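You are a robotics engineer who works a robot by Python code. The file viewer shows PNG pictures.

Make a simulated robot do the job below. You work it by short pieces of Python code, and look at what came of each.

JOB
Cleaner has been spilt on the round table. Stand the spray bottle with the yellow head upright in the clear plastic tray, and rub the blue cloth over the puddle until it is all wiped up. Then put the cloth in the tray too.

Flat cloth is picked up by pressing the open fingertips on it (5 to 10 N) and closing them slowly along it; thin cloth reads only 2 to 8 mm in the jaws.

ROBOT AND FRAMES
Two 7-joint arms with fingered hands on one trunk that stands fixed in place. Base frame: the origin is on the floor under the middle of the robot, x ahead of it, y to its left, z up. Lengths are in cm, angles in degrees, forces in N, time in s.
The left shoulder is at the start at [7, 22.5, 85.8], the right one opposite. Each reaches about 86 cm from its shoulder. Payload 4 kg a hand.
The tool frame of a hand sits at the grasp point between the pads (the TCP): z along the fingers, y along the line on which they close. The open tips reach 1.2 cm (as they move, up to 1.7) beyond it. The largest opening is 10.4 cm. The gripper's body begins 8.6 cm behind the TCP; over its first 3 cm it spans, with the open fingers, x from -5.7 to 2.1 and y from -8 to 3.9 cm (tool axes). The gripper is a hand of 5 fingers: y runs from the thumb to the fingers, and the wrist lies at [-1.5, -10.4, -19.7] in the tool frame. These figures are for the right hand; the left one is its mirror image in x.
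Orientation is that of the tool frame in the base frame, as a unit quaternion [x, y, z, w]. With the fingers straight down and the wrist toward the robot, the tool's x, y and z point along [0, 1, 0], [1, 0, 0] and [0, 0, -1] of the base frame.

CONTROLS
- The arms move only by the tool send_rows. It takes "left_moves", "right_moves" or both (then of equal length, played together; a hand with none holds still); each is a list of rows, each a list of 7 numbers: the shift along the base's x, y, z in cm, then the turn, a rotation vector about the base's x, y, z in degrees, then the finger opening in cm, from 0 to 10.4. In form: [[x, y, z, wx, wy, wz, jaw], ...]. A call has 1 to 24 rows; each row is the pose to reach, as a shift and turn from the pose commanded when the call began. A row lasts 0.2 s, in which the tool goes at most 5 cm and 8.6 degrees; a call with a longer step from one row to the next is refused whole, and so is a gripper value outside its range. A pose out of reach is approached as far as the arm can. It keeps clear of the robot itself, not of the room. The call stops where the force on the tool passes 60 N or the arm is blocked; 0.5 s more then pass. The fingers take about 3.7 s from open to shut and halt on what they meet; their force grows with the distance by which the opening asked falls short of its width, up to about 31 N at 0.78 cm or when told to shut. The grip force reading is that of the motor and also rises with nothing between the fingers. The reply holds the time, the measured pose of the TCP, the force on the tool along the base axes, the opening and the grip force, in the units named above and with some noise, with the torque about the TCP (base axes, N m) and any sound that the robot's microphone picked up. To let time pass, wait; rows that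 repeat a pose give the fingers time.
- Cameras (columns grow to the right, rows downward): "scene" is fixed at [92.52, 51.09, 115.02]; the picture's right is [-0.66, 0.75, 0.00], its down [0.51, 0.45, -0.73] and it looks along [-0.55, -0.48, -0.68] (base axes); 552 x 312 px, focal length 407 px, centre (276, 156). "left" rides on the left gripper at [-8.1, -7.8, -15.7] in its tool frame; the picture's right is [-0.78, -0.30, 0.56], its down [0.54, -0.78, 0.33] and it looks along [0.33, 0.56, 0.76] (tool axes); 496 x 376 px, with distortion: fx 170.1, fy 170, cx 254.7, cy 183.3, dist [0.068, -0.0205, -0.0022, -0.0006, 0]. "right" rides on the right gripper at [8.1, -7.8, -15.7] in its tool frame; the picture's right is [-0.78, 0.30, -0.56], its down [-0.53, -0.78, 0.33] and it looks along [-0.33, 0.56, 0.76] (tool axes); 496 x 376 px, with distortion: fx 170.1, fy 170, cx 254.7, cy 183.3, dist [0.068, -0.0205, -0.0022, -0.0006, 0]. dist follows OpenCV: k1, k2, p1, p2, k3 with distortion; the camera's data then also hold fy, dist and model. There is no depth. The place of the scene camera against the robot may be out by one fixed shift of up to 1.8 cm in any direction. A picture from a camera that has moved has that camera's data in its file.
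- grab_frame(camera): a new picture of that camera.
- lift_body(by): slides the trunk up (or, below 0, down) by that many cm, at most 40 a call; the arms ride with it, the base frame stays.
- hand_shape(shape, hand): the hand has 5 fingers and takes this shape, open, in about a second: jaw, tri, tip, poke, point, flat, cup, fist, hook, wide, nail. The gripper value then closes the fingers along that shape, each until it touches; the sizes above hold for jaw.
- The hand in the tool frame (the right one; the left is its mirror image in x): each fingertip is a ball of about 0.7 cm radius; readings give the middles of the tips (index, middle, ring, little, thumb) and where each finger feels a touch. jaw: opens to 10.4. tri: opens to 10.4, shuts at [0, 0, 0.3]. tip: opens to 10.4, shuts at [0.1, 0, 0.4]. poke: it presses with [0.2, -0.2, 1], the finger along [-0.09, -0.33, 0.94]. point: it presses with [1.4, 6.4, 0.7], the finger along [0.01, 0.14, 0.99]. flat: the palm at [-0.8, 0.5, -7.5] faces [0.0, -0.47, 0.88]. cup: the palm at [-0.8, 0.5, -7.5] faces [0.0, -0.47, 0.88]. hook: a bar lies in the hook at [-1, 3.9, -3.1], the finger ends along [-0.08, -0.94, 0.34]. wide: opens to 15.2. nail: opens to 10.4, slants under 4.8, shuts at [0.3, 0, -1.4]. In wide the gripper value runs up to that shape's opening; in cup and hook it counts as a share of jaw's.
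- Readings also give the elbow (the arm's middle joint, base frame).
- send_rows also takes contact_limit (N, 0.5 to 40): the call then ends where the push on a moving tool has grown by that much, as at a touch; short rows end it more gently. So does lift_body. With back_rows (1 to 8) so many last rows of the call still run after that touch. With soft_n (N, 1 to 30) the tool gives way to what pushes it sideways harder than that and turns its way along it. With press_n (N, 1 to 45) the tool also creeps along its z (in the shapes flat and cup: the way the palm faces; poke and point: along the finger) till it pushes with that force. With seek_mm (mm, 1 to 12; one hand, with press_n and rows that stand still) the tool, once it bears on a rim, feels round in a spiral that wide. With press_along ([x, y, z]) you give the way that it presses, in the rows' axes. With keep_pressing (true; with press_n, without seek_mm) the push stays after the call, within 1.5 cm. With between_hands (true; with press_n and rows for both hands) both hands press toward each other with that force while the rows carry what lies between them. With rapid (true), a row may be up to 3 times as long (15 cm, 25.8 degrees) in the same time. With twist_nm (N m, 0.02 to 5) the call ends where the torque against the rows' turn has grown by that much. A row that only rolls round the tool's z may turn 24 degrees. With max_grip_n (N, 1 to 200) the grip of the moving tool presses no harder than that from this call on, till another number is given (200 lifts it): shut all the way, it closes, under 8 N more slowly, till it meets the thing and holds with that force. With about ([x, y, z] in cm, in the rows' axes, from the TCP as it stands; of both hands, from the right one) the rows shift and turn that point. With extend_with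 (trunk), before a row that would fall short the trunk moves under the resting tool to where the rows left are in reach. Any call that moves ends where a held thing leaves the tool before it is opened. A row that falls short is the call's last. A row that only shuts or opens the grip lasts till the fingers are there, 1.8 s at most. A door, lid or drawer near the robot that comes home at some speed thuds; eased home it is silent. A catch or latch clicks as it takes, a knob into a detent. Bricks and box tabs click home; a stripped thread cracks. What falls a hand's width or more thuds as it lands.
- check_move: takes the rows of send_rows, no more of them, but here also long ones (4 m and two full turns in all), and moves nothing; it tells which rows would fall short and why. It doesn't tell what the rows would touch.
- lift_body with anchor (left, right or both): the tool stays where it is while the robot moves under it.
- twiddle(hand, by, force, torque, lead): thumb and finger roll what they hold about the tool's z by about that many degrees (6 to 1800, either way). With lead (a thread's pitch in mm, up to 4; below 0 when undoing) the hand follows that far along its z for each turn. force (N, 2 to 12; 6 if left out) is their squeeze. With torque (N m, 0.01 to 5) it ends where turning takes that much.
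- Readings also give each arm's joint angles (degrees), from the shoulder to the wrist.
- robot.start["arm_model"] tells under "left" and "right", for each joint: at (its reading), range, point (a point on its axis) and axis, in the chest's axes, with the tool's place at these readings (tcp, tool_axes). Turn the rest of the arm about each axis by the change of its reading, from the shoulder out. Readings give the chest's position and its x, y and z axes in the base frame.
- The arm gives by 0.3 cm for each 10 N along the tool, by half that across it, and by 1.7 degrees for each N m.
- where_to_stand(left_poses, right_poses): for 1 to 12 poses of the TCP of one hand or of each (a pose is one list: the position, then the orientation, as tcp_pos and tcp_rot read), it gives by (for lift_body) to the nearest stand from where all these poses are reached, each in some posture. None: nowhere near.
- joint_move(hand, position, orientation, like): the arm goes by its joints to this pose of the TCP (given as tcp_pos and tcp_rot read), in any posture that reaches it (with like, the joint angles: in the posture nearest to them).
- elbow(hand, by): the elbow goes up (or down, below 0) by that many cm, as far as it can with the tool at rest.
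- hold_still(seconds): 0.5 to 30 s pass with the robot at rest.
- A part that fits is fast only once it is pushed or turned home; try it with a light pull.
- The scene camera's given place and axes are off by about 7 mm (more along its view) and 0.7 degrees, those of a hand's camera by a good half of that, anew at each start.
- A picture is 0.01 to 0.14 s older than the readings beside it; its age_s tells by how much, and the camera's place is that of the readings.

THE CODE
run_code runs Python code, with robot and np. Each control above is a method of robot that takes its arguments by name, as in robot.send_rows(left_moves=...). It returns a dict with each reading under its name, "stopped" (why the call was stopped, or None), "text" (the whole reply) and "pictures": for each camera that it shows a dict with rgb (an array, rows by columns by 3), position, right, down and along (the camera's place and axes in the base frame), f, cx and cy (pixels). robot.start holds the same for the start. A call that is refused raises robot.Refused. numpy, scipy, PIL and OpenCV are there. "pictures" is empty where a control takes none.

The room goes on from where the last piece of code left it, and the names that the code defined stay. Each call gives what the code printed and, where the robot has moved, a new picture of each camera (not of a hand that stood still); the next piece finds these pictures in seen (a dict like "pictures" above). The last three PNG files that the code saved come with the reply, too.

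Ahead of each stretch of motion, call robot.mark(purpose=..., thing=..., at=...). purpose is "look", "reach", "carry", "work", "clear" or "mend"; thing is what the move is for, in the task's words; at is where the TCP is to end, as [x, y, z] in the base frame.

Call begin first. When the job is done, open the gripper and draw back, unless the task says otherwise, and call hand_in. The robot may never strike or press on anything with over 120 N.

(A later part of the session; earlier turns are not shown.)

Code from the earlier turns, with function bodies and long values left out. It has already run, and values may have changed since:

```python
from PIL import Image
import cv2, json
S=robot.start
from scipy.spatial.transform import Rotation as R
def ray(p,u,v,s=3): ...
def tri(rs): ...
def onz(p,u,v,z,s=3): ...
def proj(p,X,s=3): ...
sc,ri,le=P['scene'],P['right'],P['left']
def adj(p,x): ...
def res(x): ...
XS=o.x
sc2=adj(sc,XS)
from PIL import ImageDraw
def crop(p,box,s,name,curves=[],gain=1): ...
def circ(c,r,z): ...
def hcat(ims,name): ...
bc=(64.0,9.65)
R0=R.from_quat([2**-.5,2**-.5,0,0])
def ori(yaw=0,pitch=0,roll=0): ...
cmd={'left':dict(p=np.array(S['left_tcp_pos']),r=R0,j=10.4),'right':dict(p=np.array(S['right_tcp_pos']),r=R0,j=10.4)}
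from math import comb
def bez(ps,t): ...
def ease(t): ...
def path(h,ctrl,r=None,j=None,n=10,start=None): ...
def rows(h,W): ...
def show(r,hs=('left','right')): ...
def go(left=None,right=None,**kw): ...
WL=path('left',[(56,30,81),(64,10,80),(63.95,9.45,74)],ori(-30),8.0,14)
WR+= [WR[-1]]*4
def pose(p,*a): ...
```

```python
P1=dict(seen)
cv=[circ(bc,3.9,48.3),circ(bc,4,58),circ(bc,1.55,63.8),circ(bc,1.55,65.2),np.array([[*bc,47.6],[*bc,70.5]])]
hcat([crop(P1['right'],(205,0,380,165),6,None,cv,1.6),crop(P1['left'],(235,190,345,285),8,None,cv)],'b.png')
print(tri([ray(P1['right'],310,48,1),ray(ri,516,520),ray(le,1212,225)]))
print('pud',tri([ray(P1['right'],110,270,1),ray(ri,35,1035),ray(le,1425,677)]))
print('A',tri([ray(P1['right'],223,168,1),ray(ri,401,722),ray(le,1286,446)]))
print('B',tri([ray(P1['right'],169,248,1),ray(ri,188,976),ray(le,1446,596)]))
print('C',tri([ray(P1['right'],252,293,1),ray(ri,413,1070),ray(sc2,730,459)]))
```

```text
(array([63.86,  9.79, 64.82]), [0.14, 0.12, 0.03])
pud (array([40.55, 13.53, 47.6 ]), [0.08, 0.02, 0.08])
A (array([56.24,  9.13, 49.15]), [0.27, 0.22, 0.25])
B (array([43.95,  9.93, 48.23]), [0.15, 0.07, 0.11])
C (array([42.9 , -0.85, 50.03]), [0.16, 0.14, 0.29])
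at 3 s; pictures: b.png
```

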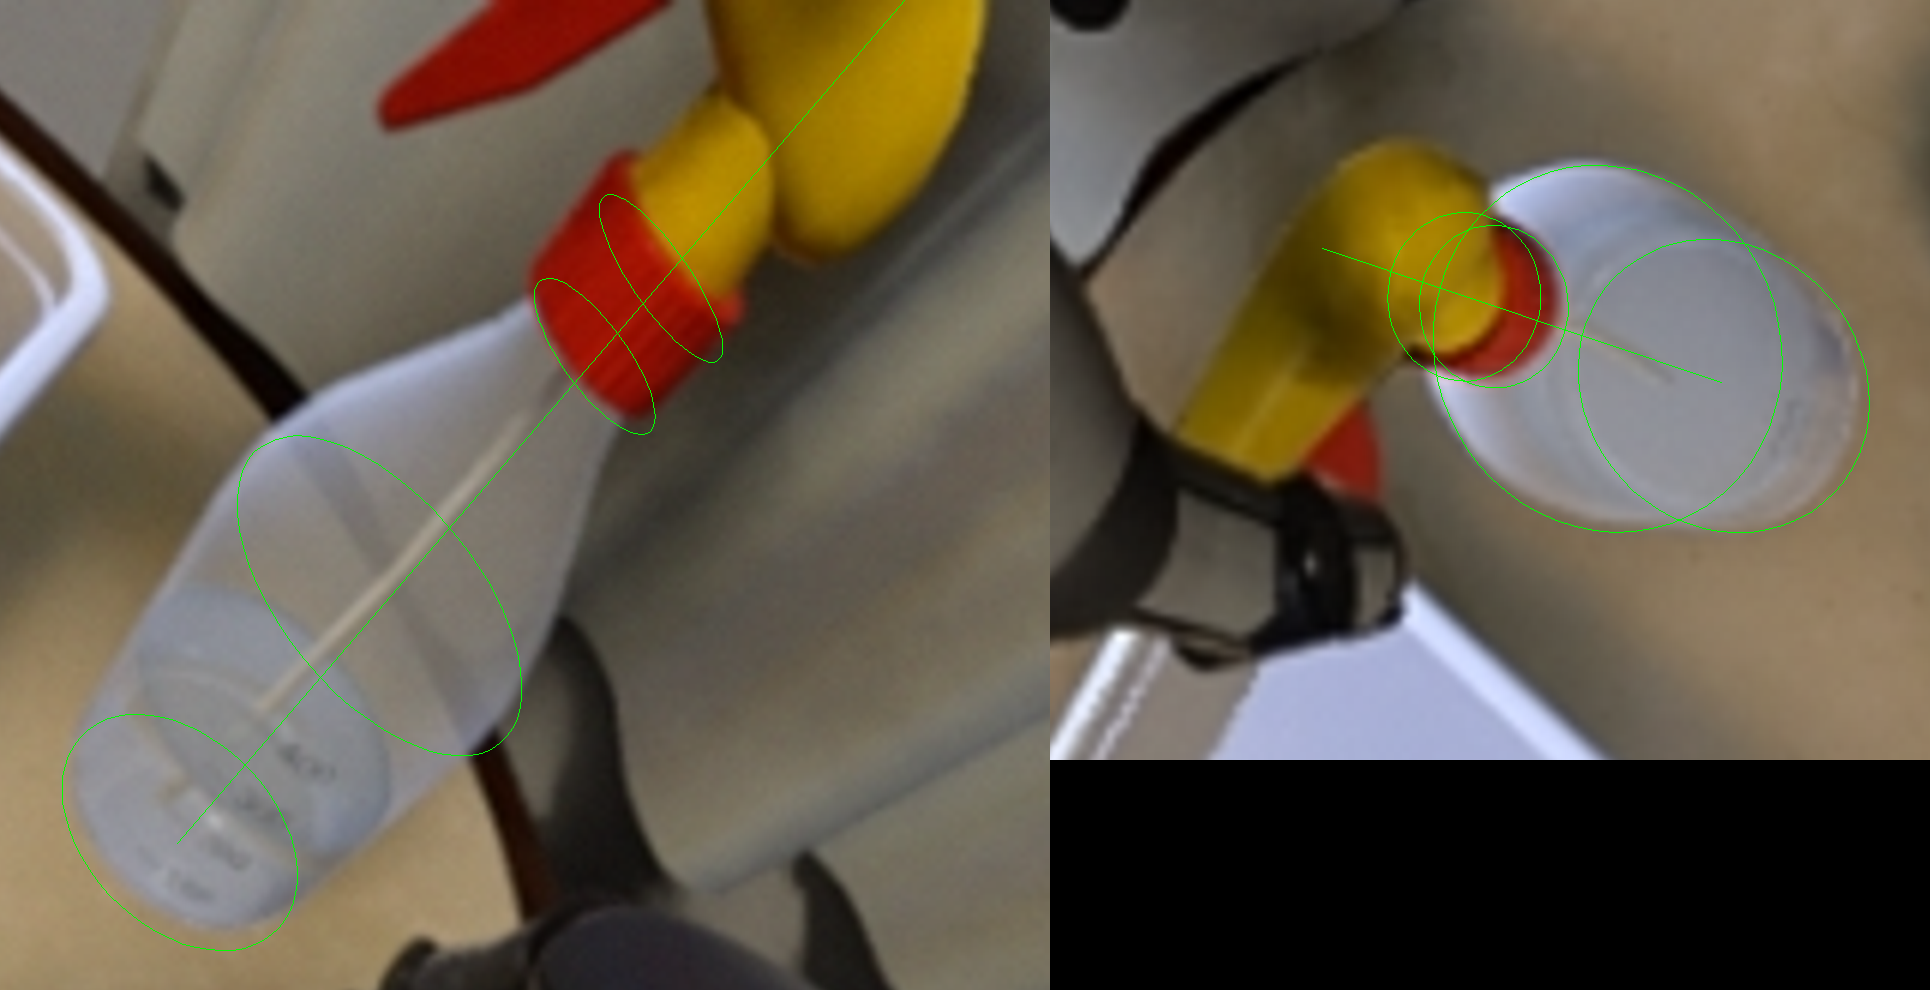

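```python
robot.mark(purpose='reach',thing='spray bottle with the yellow head',at=[64,9.55,65.3])
r=go(left=path('left',[(64.03,9.55,65.3)],ori(-22),5.2,8),contact_limit=5)
if not r['stopped']:
    r=go(left=[dict(cmd['left'],j=j) for j in(3.6,2.0,2.0)],max_grip_n=22)
```

```text
t 7.2 stopped None
left_tcp_pos: [63.86, 9.5, 65.25]
left_tcp_rot: [0.83, 0.558, 0.003, -0.001]
left_ft_force: [-1.1, -0.5, 0.0]
left_wrist_torque: [0.02, -0.01, 0.0]
left_gripper_width: 5.1
left_grasp_force: 0.0
left_shape: jaw
left_fingertips: [[-0.55, 3.15, 0.31], [1.06, 3.33, 0.34], [2.78, 3.39, 0.0], [4.22, 3.53, -1.25], [0.08, -3.31, 0.29]]
left_joint angles: [61.3, 24.2, -47.6, 89.2, 44.8, -82.3, 23.1]
left_elbow: [34.69, 34.38, 72.16]
left joints allow a turn about the tool's z of: [100.0, -130.0]
trunk travel left (down, up): [-35.3, 58.7]
chest position: [0.01, 0.01, 85.82]
t 9.6 stopped None
left_tcp_pos: [63.86, 9.51, 65.28]
left_tcp_rot: [0.83, 0.558, 0.003, 0.0]
left_ft_force: [0.3, 0.0, -0.4]
left_mean force: [-0.02, 0.07, 0.15]
left_wrist_torque: [-0.03, -0.06, 0.01]
left_gripper_width: 2.5
left_grasp_force: 12.4
left_shape: jaw
left_fingertips: [[-0.6, 2.07, 0.43], [1.05, 1.91, 0.26], [2.85, 1.36, -0.06], [4.3, 1.65, -1.19], [-0.01, -1.87, 0.21]]
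left_touch: [[-0.57, 1.72, 0.37], [0.84, 1.43, 0.24], -, -, [-0.14, -1.39, 0.12]]
left_joint angles: [61.3, 24.3, -47.5, 89.3, 44.8, -82.3, 23.1]
left_elbow: [34.69, 34.38, 72.16]
left joints allow a turn about the tool's z of: [100.0, -130.0]
trunk travel left (down, up): [-35.3, 58.7]
chest position: [0.01, 0.02, 85.82]
at 10 s; pictures: scene, left
```

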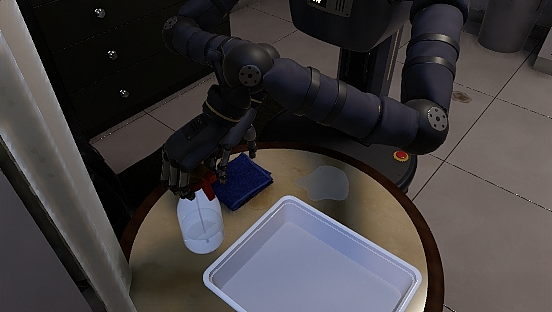

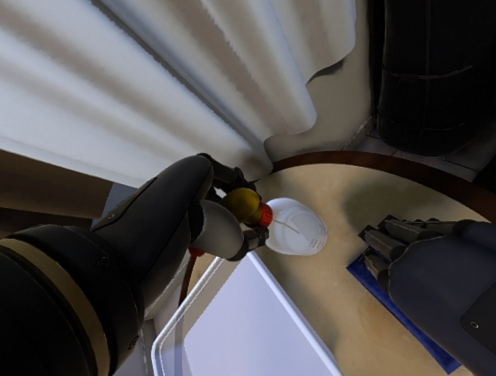

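```python
def poly(h,pts,rad=3,r=None,j=None,n=12,start=None,ez=ease):
    c=start or cmd[h]; r=c['r'] if r is None else r; j=c['j'] if j is None else j
    ps=[np.array(p,float) for p in [c['p']]+list(pts)]; Q=[ps[0]]
    for a,b,d in zip(ps,ps[1:],ps[2:]):
        la,ld=np.linalg.norm(a-b),np.linalg.norm(d-b)
        Q+=[bez([b+(a-b)/la*min(rad,la/2),b,b+(d-b)/ld*min(rad,ld/2)],t) for t in np.linspace(0,1,20)]
    Q=np.array(Q+[ps[-1]]); L=np.r_[0,np.cumsum(np.linalg.norm(np.diff(Q,axis=0),axis=1)+1e-9)]
    rv=(r*c['r'].inv()).as_rotvec(); out=[]
    for i in range(1,n+1):
        s=ez(i/n); out.append(dict(p=np.array([np.interp(s*L[-1],L,Q[:,k]) for k in range(3)]),r=R.from_rotvec(rv*s)*c['r'],j=c['j']+(j-c['j'])*i/n))
    return out
W=poly('left',[(64.03,9.8,74.8),(63,38.5,74.8),(63,38.5,67.3)],rad=4,n=22,start=dict(cmd['left'],j=1.6))
print(np.array([w['p'] for w in W]).round(1))
c=robot.check_move(left_moves=rows('left',W))['text'];print(c)
if c.startswith('every'):
    robot.mark(purpose='carry',thing='spray bottle with the yellow head',at=[63,38.5,65.6])
    r=go(left=W)
```

```text
[[64.   9.6 66.1]
 [64.   9.6 67.3]
 [64.   9.6 68.8]
 [64.   9.7 70.4]
 [64.   9.9 72.3]
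 [64.  11.1 74.1]
 [63.9 13.2 74.8]
 [63.8 15.6 74.8]
 [63.7 18.  74.8]
 [63.6 20.6 74.8]
 [63.6 23.2 74.8]
 [63.5 25.7 74.8]
 [63.4 28.3 74.8]
 [63.3 30.7 74.8]
 [63.2 33.1 74.8]
 [63.1 35.4 74.7]
 [63.  37.3 74. ]
 [63.  38.3 72.4]
 [63.  38.5 70.8]
 [63.  38.5 69.3]
 [63.  38.5 68.1]
 [63.  38.5 67.3]]
every row is in reach
left fingertips at the last pose, as now bent (base frame): [[64.7, 37.2, 67.0], [65.1, 38.8, 67.1], [65.3, 40.6, 67.4], [66.1, 41.8, 68.6], [61.2, 39.2, 67.2]]
t 14.5 stopped None
left_tcp_pos: [62.83, 38.55, 67.43]
left_tcp_rot: [0.83, 0.558, 0.002, 0.0]
left_ft_force: [0.7, 0.8, -4.0]
left_wrist_torque: [0.04, 0.01, 0.0]
left_gripper_width: 2.05
left_grasp_force: 18.0
left_shape: jaw
left_fingertips: [[-0.63, 2.18, 0.57], [1.12, 1.83, 0.37], [2.74, 1.19, 0.01], [4.27, 1.39, -1.13], [-0.05, -1.9, 0.35]]
left_touch: [[-0.54, 1.62, 0.36], [0.66, 1.43, 0.38], -, -, [-0.06, -1.42, 0.22]]
left_joint angles: [54.6, 51.1, -29.2, 80.7, 67.5, -78.8, -10.2]
left_elbow: [25.45, 47.43, 74.82]
left joints allow a turn about the tool's z of: [70.0, -160.0]
trunk travel left (down, up): [-35.3, 58.7]
chest position: [-0.02, -0.01, 85.78]
at 15 s; pictures: scene, left
```

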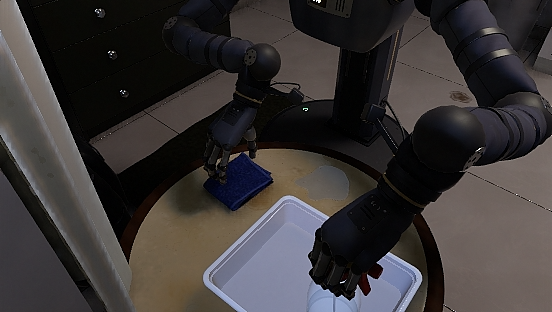

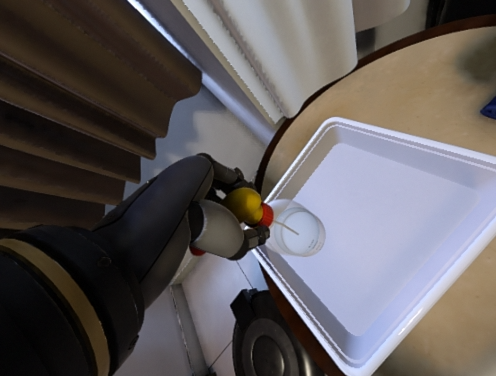

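```python
p=cmd['left']['p']
r=go(left=[dict(cmd['left'],p=p+[0,0,-d]) for d in(.4,.8,1.1,1.35,1.55,1.75,1.95,2.15,2.35,2.55)],contact_limit=3.5)
```

```text
t 18.6 stopped stopped in row 8 (left hand): the force on the tool changed by as much as was asked; the commanded pose now lies on the row's line, as far along as the tool got
left_tcp_pos: [62.98, 38.54, 65.75]
left_tcp_rot: [0.83, 0.558, 0.003, -0.001]
left_ft_force: [-0.3, 0.6, -0.4]
left_wrist_torque: [-0.01, -0.04, 0.0]
left_gripper_width: 2.1
left_grasp_force: 20.0
left_shape: jaw
left_fingertips: [[-0.76, 2.04, 0.44], [0.99, 1.82, 0.35], [2.74, 1.19, 0.01], [4.27, 1.39, -1.13], [-0.02, -1.9, 0.31]]
left_touch: [[-0.62, 1.54, 0.43], [0.67, 1.35, 0.36], -, -, [-0.07, -1.4, 0.32]]
left_joint angles: [53.4, 51.8, -30.6, 80.6, 68.1, -76.3, -10.3]
left_elbow: [25.36, 47.93, 74.37]
left joints allow a turn about the tool's z of: [70.0, -160.0]
trunk travel left (down, up): [-35.2, 58.8]
chest position: [-0.05, -0.02, 85.75]
stopped in row 8 (left hand): the force on the tool changed by as much as was asked; the commanded pose now lies on the row's line, as far along as the tool got
at 19 s; pictures: scene, left
```

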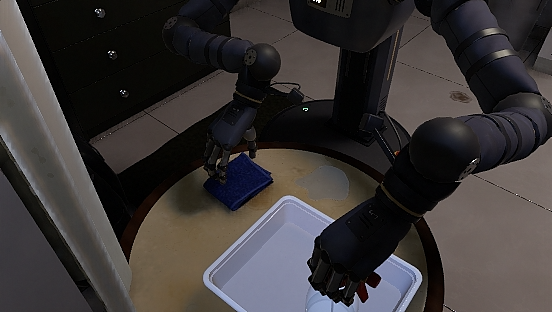

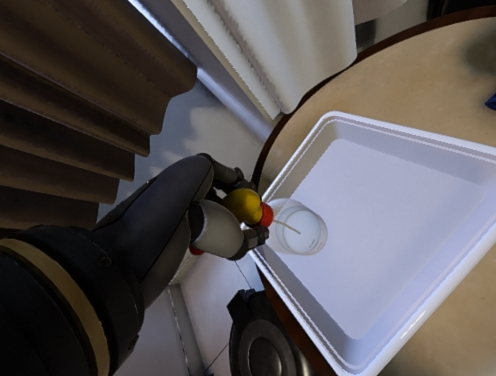

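```python
Wo=[dict(cmd['left'],j=j) for j in(3.5,6.5)]
W=Wo+poly('left',[(63,38.55,79),(49,52,81)],rad=4,r=ori(-22),j=8,n=14,start=Wo[-1])
for i,w in enumerate(W[2:]):
    s=np.clip((i-5)/8,0,1); w['r']=ori(-22-30*ease(s))
c=robot.check_move(left_moves=rows('left',W))['text'];print(c)
if c.startswith('every'):
    robot.mark(purpose='clear',thing='spray bottle with the yellow head',at=[49,52,81])
    r=go(left=W)
```

```text
every row is in reach
left fingertips at the last pose, as now bent (base frame): [[49.6, 50.0, 80.6], [50.8, 51.2, 80.6], [51.9, 52.7, 81.0], [53.3, 53.4, 82.2], [47.8, 53.5, 80.7]]
t 23.5 stopped None
left_tcp_pos: [49.17, 51.93, 81.06]
left_tcp_rot: [0.946, 0.325, 0.003, 0.002]
left_ft_force: [-1.1, 0.4, -0.5]
left_wrist_torque: [0.0, 0.0, -0.01]
left_gripper_width: 8.16
left_grasp_force: 0.2
left_shape: jaw
left_fingertips: [[-0.67, 4.65, 0.35], [1.15, 4.66, 0.38], [2.64, 4.68, 0.03], [4.2, 4.74, -1.45], [0.03, -4.84, 0.29]]
left_joint angles: [69.0, 68.3, -24.8, 67.8, 96.3, -107.0, -50.2]
left_elbow: [19.72, 52.94, 82.57]
left joints allow a turn about the tool's z of: [20.0, -110.0]
trunk travel left (down, up): [-35.2, 58.8]
chest position: [-0.04, -0.02, 85.75]
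at 24 s; pictures: scene, left
```

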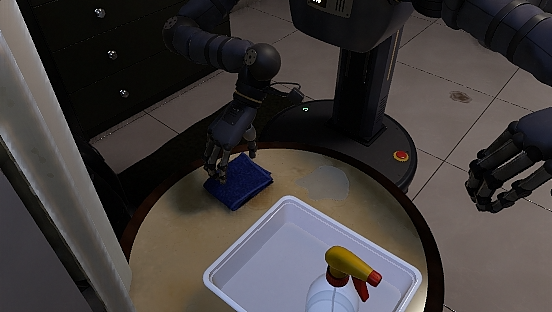

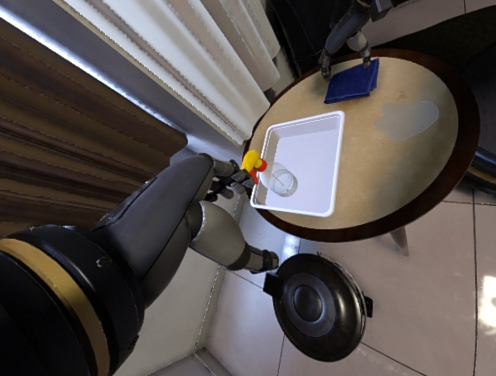

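```python
P3=dict(seen)
robot.mark(purpose='reach',thing='blue cloth',at=[49.6,4.8,49.5])
W=[dict(cmd['right'],p=np.array([49.7,4.9,z])) for z in(54.2,53.2,52.2,51.4,50.8,50.4,50.1,49.8,49.55,49.3,49.05,48.8,48.6)]
r=go(right=W,contact_limit=4)
```

```text
t 26.3 stopped stopped in row 8 (right hand): the force on the tool changed by as much as was asked; the commanded pose now lies on the row's line, as far along as the tool got
right_tcp_pos: [49.76, 4.94, 50.78]
right_tcp_rot: [0.707, 0.707, 0.001, 0.001]
right_ft_force: [-0.2, -0.5, 2.3]
right_wrist_torque: [0.0, -0.02, 0.0]
right_gripper_width: 7.8
right_grasp_force: 0.0
right_shape: jaw
right_fingertips: [[0.6, 4.73, 0.31], [-1.19, 4.69, 0.31], [-2.74, 4.9, -0.01], [-4.2, 4.51, -1.27], [0.0, -4.81, 0.39]]
right_joint angles: [55.0, 11.3, -79.4, 100.3, 19.7, -92.4, 79.8]
right_elbow: [34.04, -27.03, 67.2]
right joints allow a turn about the tool's z of: [100.0, -220.0]
trunk travel left (down, up): [-35.2, 58.8]
chest position: [0.07, -0.04, 85.71]
stopped in row 8 (right hand): the force on the tool changed by as much as was asked; the commanded pose now lies on the row's line, as far along as the tool got
at 26 s; pictures: scene, right
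```

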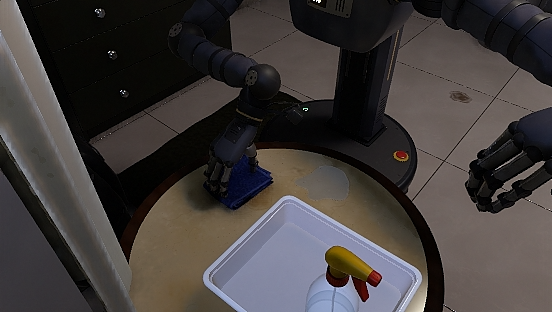

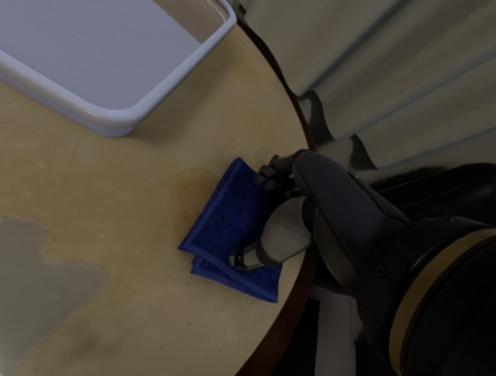

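```python
W=[dict(cmd['right'],j=j) for j in(8,8,8,8,7.4,6.8,6.2,5.6,5,4.4,3.8,3.2,2.6,2,1.4,0,0)]
r=go(right=W,press_n=8)
def look(g=1.5):
    a=robot.grab_frame(camera='scene')['pictures']['scene']; b=robot.grab_frame(camera='left')['pictures']['left']; c=robot.grab_frame(camera='right')['pictures']['right']
    hcat([crop(a,(185,115,395,255),5,None,gain=g),crop(b,(300,30,490,190),5,None,gain=g*.85)],'v.png'); crop(c,(0,60,400,376),3,'vr.png',gain=g*1.2)
    return dict(scene=adj(a,XS),left=b,right=c)
Q=look()
```

```text
t 32.4 stopped None
right_tcp_pos: [49.74, 4.77, 50.48]
right_tcp_rot: [0.707, 0.708, 0.003, 0.003]
right_ft_force: [1.0, 0.0, 8.1]
right_mean force: [0.27, -0.07, 7.13]
right_wrist_torque: [-0.05, -0.08, 0.04]
right_gripper_width: 1.96
right_grasp_force: 31.3
right_shape: jaw
right_fingertips: [[0.5, 1.92, 0.35], [-1.15, 1.9, 0.36], [-2.75, 1.48, 0.09], [-4.29, 1.38, -1.23], [0.14, -0.91, 0.05]]
right_joint angles: [54.6, 11.4, -79.5, 100.1, 19.1, -91.9, 79.8]
right_elbow: [33.97, -27.04, 67.13]
right joints allow a turn about the tool's z of: [40.0, -220.0]
trunk travel left (down, up): [-35.2, 58.8]
chest position: [0.04, -0.04, 85.72]
at 32 s; pictures: scene, right, v.png, vr.png
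```

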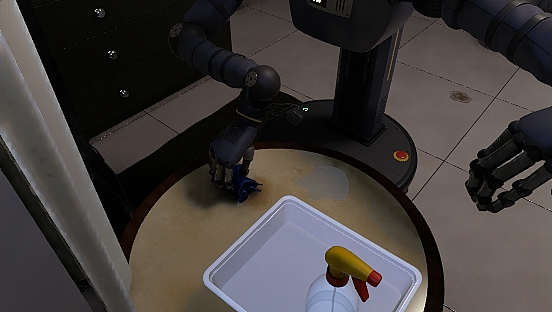

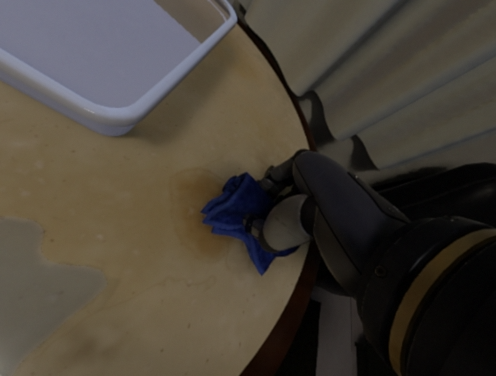

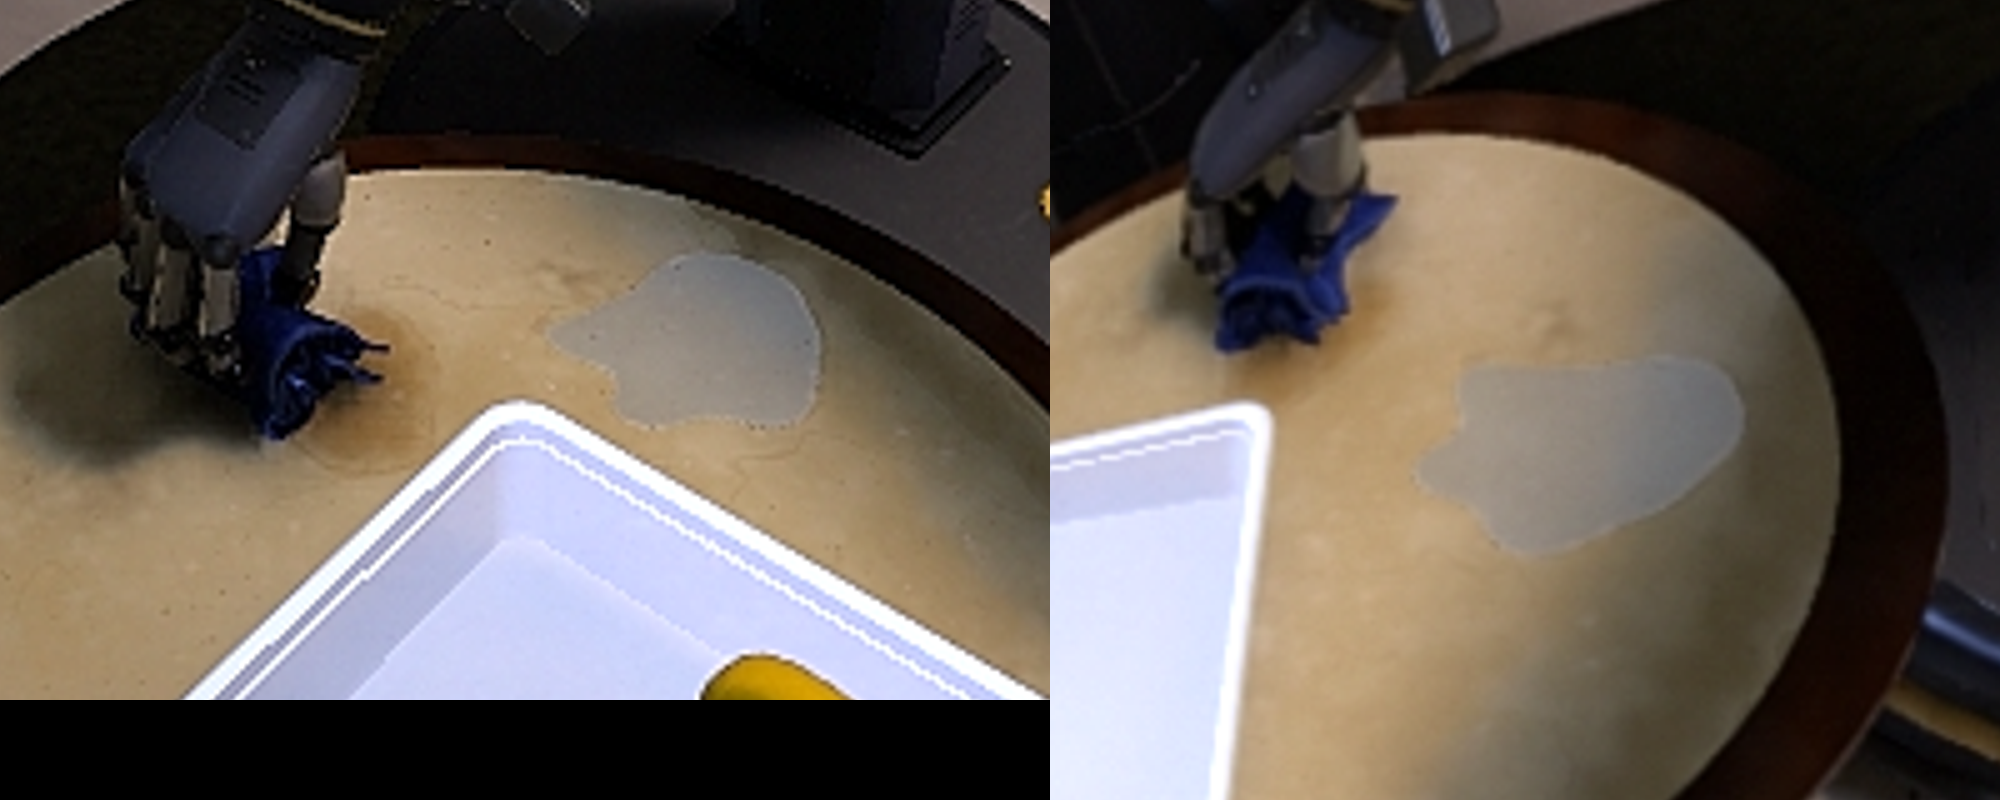

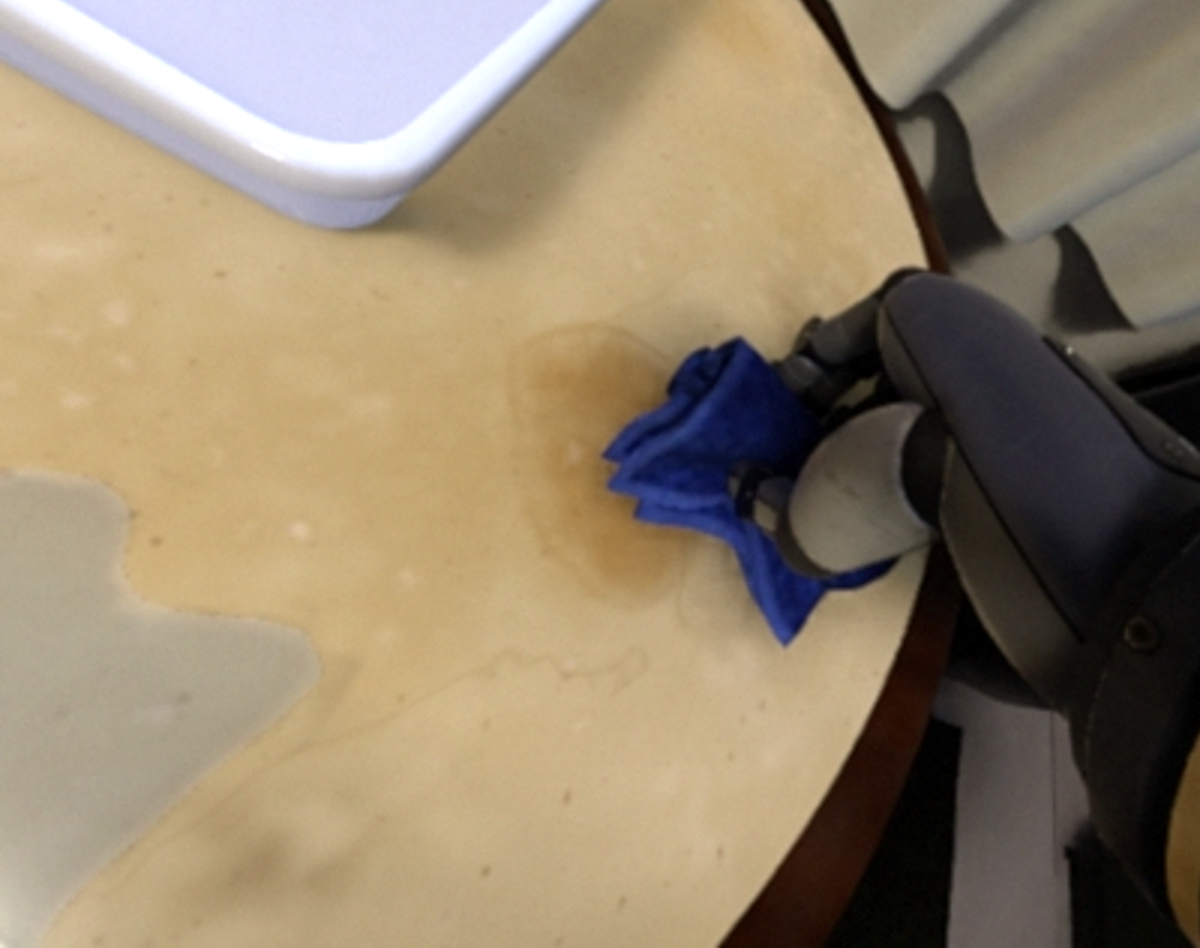

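```python
print('pud',tri([ray(Q['right'],320,662+180),ray(P1['right'],110,270,1),ray(le,1425,677),ray(Q['left'],1465-1050+1500,372+150,5)]))
def top(p,z=47.8,box=(22,54,4,34),s=20,g=1.6,tr=None):
    xs=np.arange(box[1],box[0],-1/s); ys=np.arange(box[3],box[2],-1/s)
    X,Y=np.meshgrid(xs,ys,indexing='ij'); uv=proj(p,np.c_[X.ravel(),Y.ravel(),np.full(X.size,z)],1).reshape(*X.shape,2).astype('float32')
    im=Image.fromarray(np.clip(cv2.remap(p['rgb'],uv[...,0],uv[...,1],cv2.INTER_CUBIC)*float(g),0,255).astype('uint8')); d=ImageDraw.Draw(im)
    for x in range(box[0],box[1]):
        if x%5==0: d.line([(0,(box[1]-x)*s),(15,(box[1]-x)*s)],fill='red'); d.text((17,(box[1]-x)*s-5),str(x),fill='red')
    for y in range(box[2],box[3]):
        if y%5==0: d.line([((box[3]-y)*s,0),((box[3]-y)*s,15)],fill='red'); d.text(((box[3]-y)*s-5,17),str(y),fill='red')
    if tr is not None: d.line([((box[3]-q[1])*s,(box[1]-q[0])*s) for q in tr],fill=(0,200,0))
    return im
hcat([top(Q['right'],g=1.9),top(Q['left'],g=1.3),top(Q['scene'])],'t.png')
print('rim',[onz(Q['right'],u,v+180,53.4) for u,v in[(0,35),(150,120),(300,190),(400,185)]])
```

```text
pud (array([40.59, 13.5 , 48.32]), [0.19, 0.08, 0.26, 0.13])
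rim [array([47.83, 23.5 , 53.4 ]), array([47.94, 21.21, 53.4 ]), array([48.3 , 18.92, 53.4 ]), array([49.74, 17.89, 53.4 ])]
at 32 s; pictures: t.png
```

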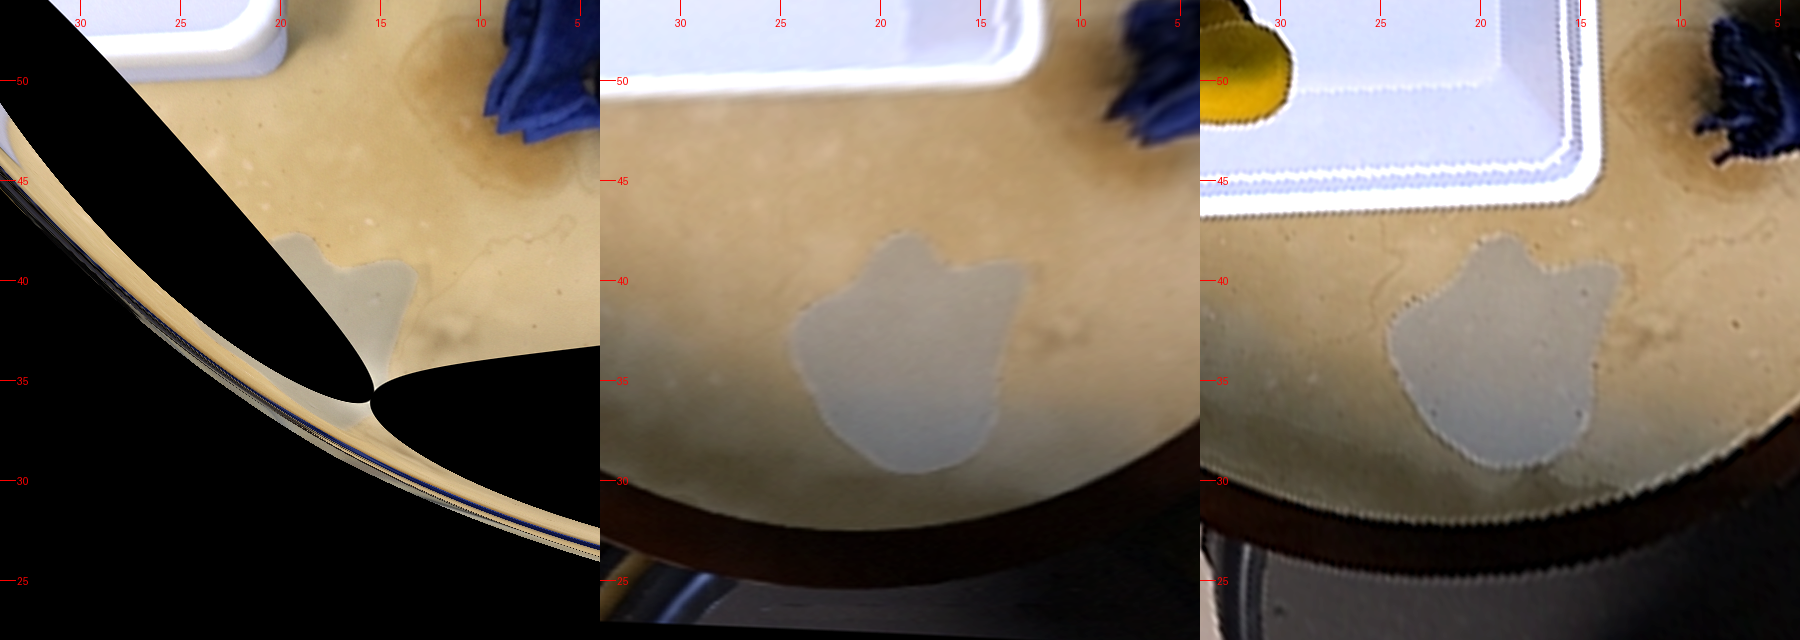

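```python
W=path('right',[(49.7,4.8,55.5),(31,13,56),(31,13.5,50.9)],ori(45),0,13)
c=robot.check_move(right_moves=rows('right',W+[pose(p,45) for p in[(31,23,50.4),(35,26,50.4),(40,24,50.4),(40,11,50.4)]]))['text'];print(c)
if c.startswith('every'):
    robot.mark(purpose='carry',thing='blue cloth',at=[31,13.5,50.9])
    r=go(right=W)
    Q=look()
```

```text
every row is in reach
right fingertips at the last pose, as now bent (base frame): [[41.1, 12.7, 49.6], [42.0, 11.5, 49.6], [43.0, 10.1, 49.9], [44.0, 9.0, 51.2], [39.3, 10.5, 50.0]]
t 35.5 stopped None
right_tcp_pos: [31.06, 13.53, 50.5]
right_tcp_rot: [0.384, 0.923, 0.002, 0.0]
right_ft_force: [0.7, -0.2, 4.5]
right_wrist_torque: [0.01, -0.05, 0.0]
right_gripper_width: 1.4
right_grasp_force: 31.1
right_shape: jaw
right_fingertips: [[0.04, 2.03, 0.41], [-1.19, 1.44, 0.32], [-2.79, 0.94, -0.01], [-4.25, 1.07, -1.18], [0.71, -0.66, 0.06]]
right_joint angles: [53.0, 6.8, -93.2, 118.6, 20.6, -83.7, 63.1]
right_elbow: [33.38, -24.31, 65.88]
right joints allow a turn about the tool's z of: [40.0, -170.0]
trunk travel left (down, up): [-35.2, 58.8]
chest position: [0.07, -0.06, 85.74]
at 36 s; pictures: scene, right, v.png, vr.png
```

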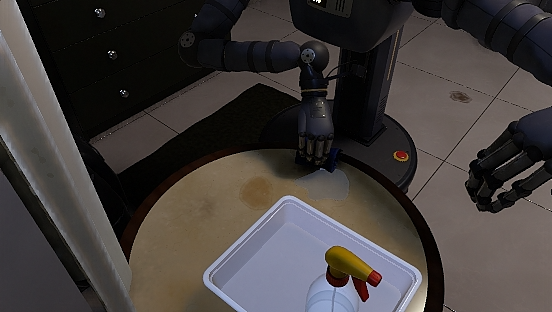

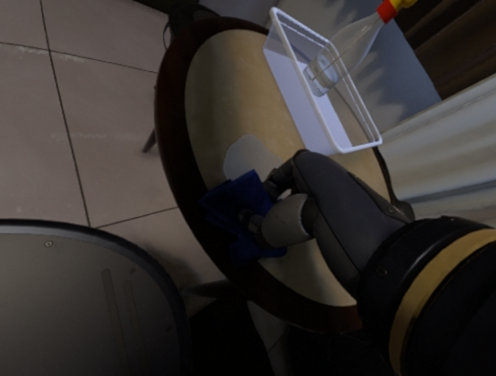

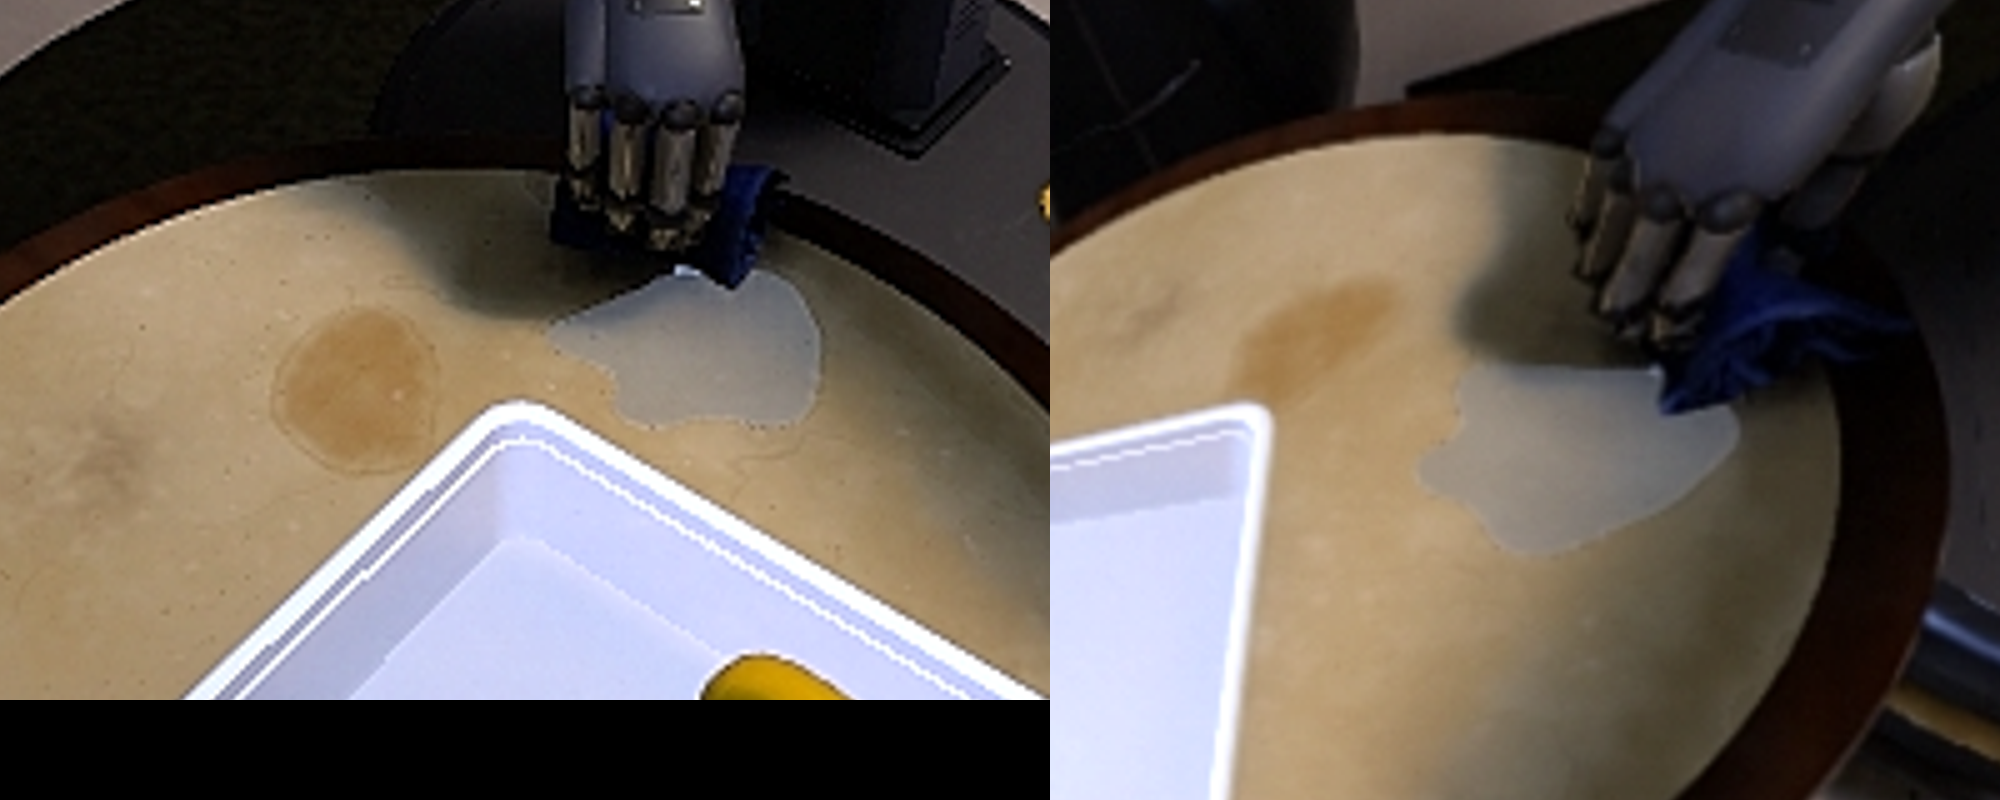

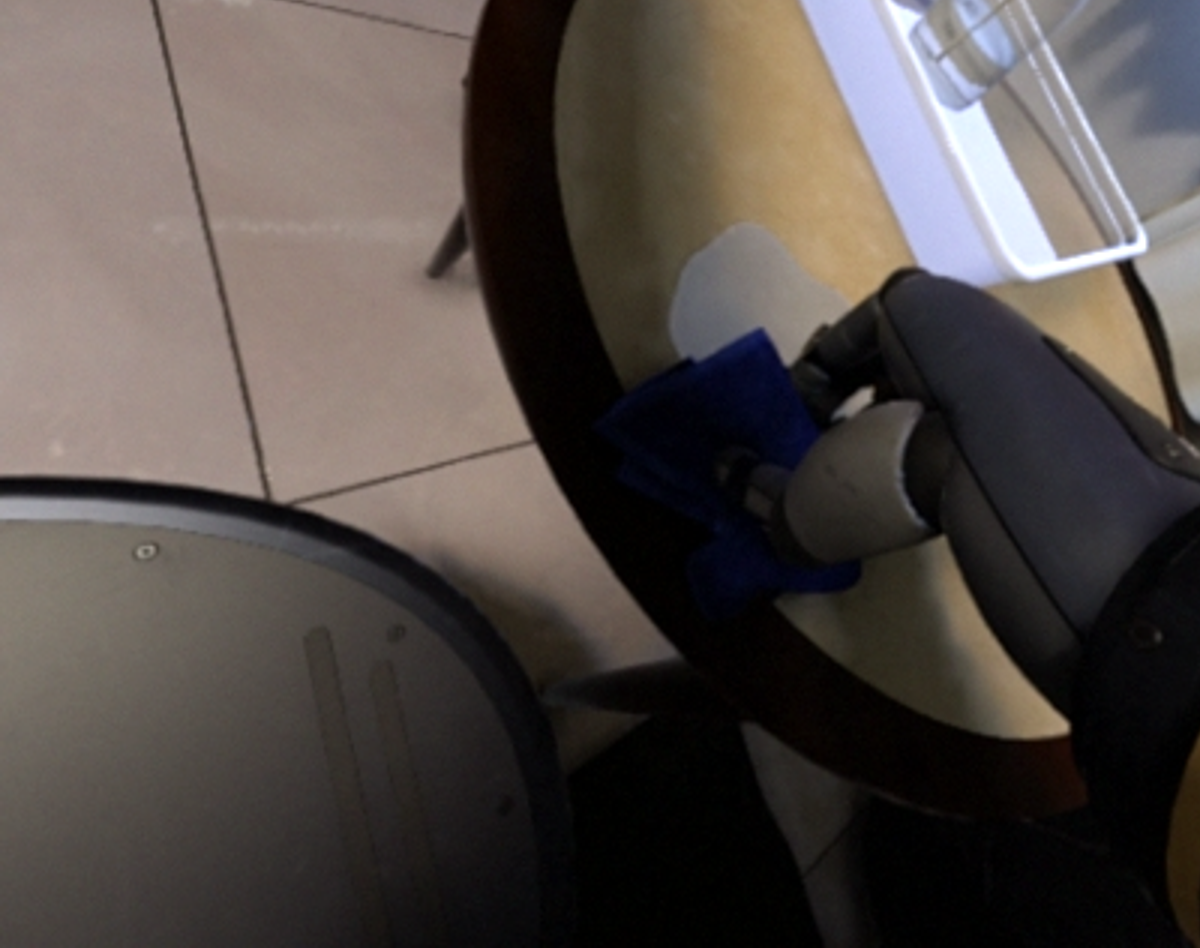

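```python
cmd['right']['p']=np.array([31.05,13.5,50.4]); z=50.4
lin=lambda t:.8*t+.2*(3*t*t-2*t**3)
W=poly('right',[(31,23.5,z),(33.3,25,z),(33.3,12,z),(35.6,12,z),(35.6,26,z)],rad=1.3,n=24,ez=lin)
robot.mark(purpose='work',thing='puddle',at=[35.6,26,z])
r=go(right=W,press_n=6)
Q=look()
```

```text
t 40.8 stopped None
right_tcp_pos: [35.6, 26.14, 50.59]
right_tcp_rot: [0.382, 0.924, 0.0, 0.0]
right_ft_force: [1.1, -2.5, 5.3]
right_wrist_torque: [0.0, -0.02, 0.0]
right_gripper_width: 1.36
right_grasp_force: 31.3
right_shape: jaw
right_fingertips: [[0.04, 2.03, 0.41], [-1.08, 1.39, 0.4], [-2.79, 0.94, -0.01], [-4.25, 1.07, -1.18], [0.71, -0.66, 0.06]]
right_joint angles: [51.6, -13.3, -87.0, 89.1, 22.4, -77.4, 53.7]
right_elbow: [31.82, -12.94, 66.11]
right joints allow a turn about the tool's z of: [10.0, -80.0]
trunk travel left (down, up): [-35.2, 58.8]
chest position: [0.07, -0.05, 85.73]
at 41 s; pictures: scene, right, v.png, vr.png
```

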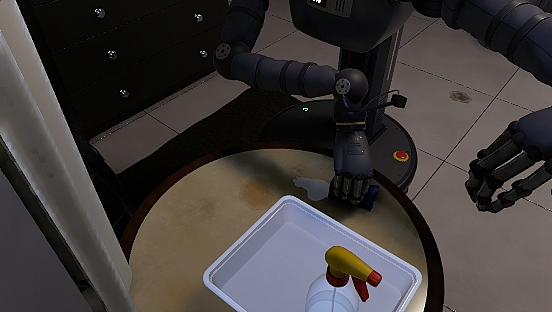

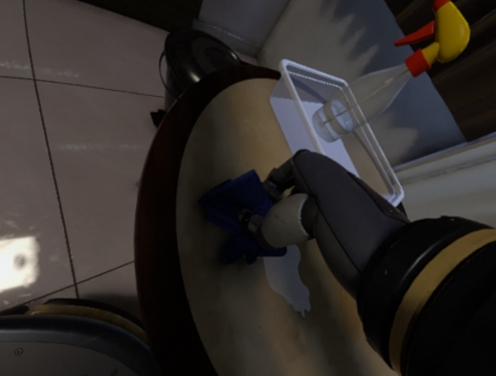

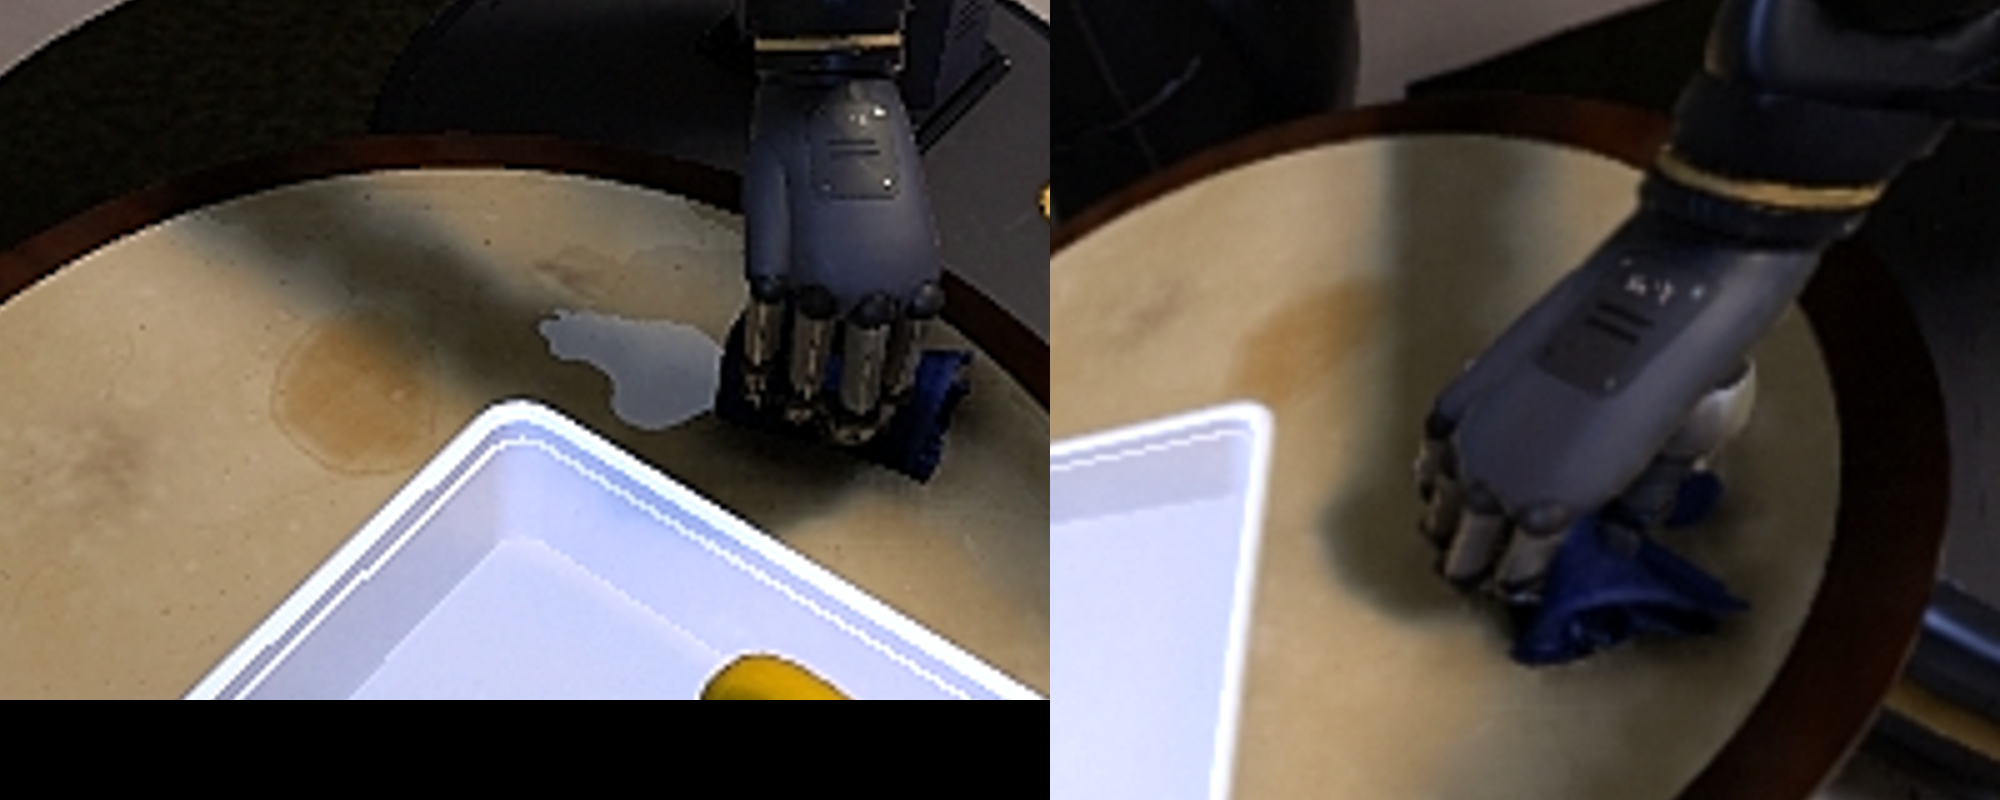

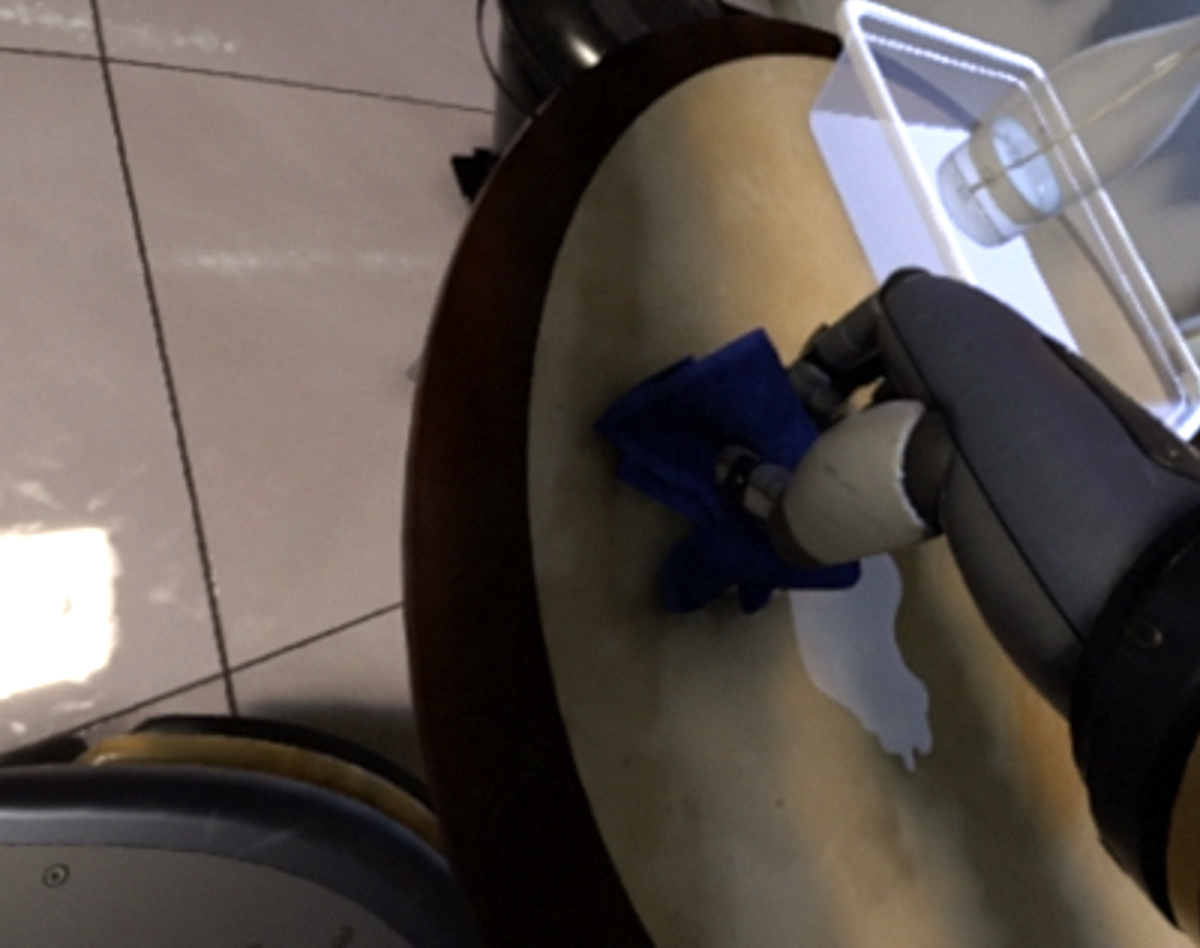

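```python
hcat([top(Q['right'],g=2.2),top(Q['left'],g=1.3),top(Q['scene'])],'t.png')
print('little PIP',tri([ray(Q['scene'],752+185*5,378+115*5,5),ray(Q['left'],1422-1050+1500,468+150,5)]))
print('ring PIP',tri([ray(Q['scene'],800+185*5,400+115*5,5),ray(Q['left'],1432-1050+1500,515+150,5)]))
print('mid PIP',tri([ray(Q['scene'],858+185*5,415+115*5,5),ray(Q['left'],1460-1050+1500,575+150,5)]))
for yaw in(10,20,30):
    print(yaw,robot.check_move(right_moves=rows('right',[pose((38,24,50.5),40),pose((38.5,11,50.5),yaw),pose((41,11,50.5),yaw),pose((41,23,50.5),yaw)]))['text'].split('\n')[0])
```

```text
little PIP (array([41.59, 23.99, 54.4 ]), [0.59, 0.59])
ring PIP (array([41.  , 26.04, 53.85]), [0.43, 0.43])
mid PIP (array([39.71, 28.31, 52.96]), [0.03, 0.03])
10 every row is in reach
20 every row is in reach
30 every row is in reach
at 41 s; pictures: scene, t.png
```

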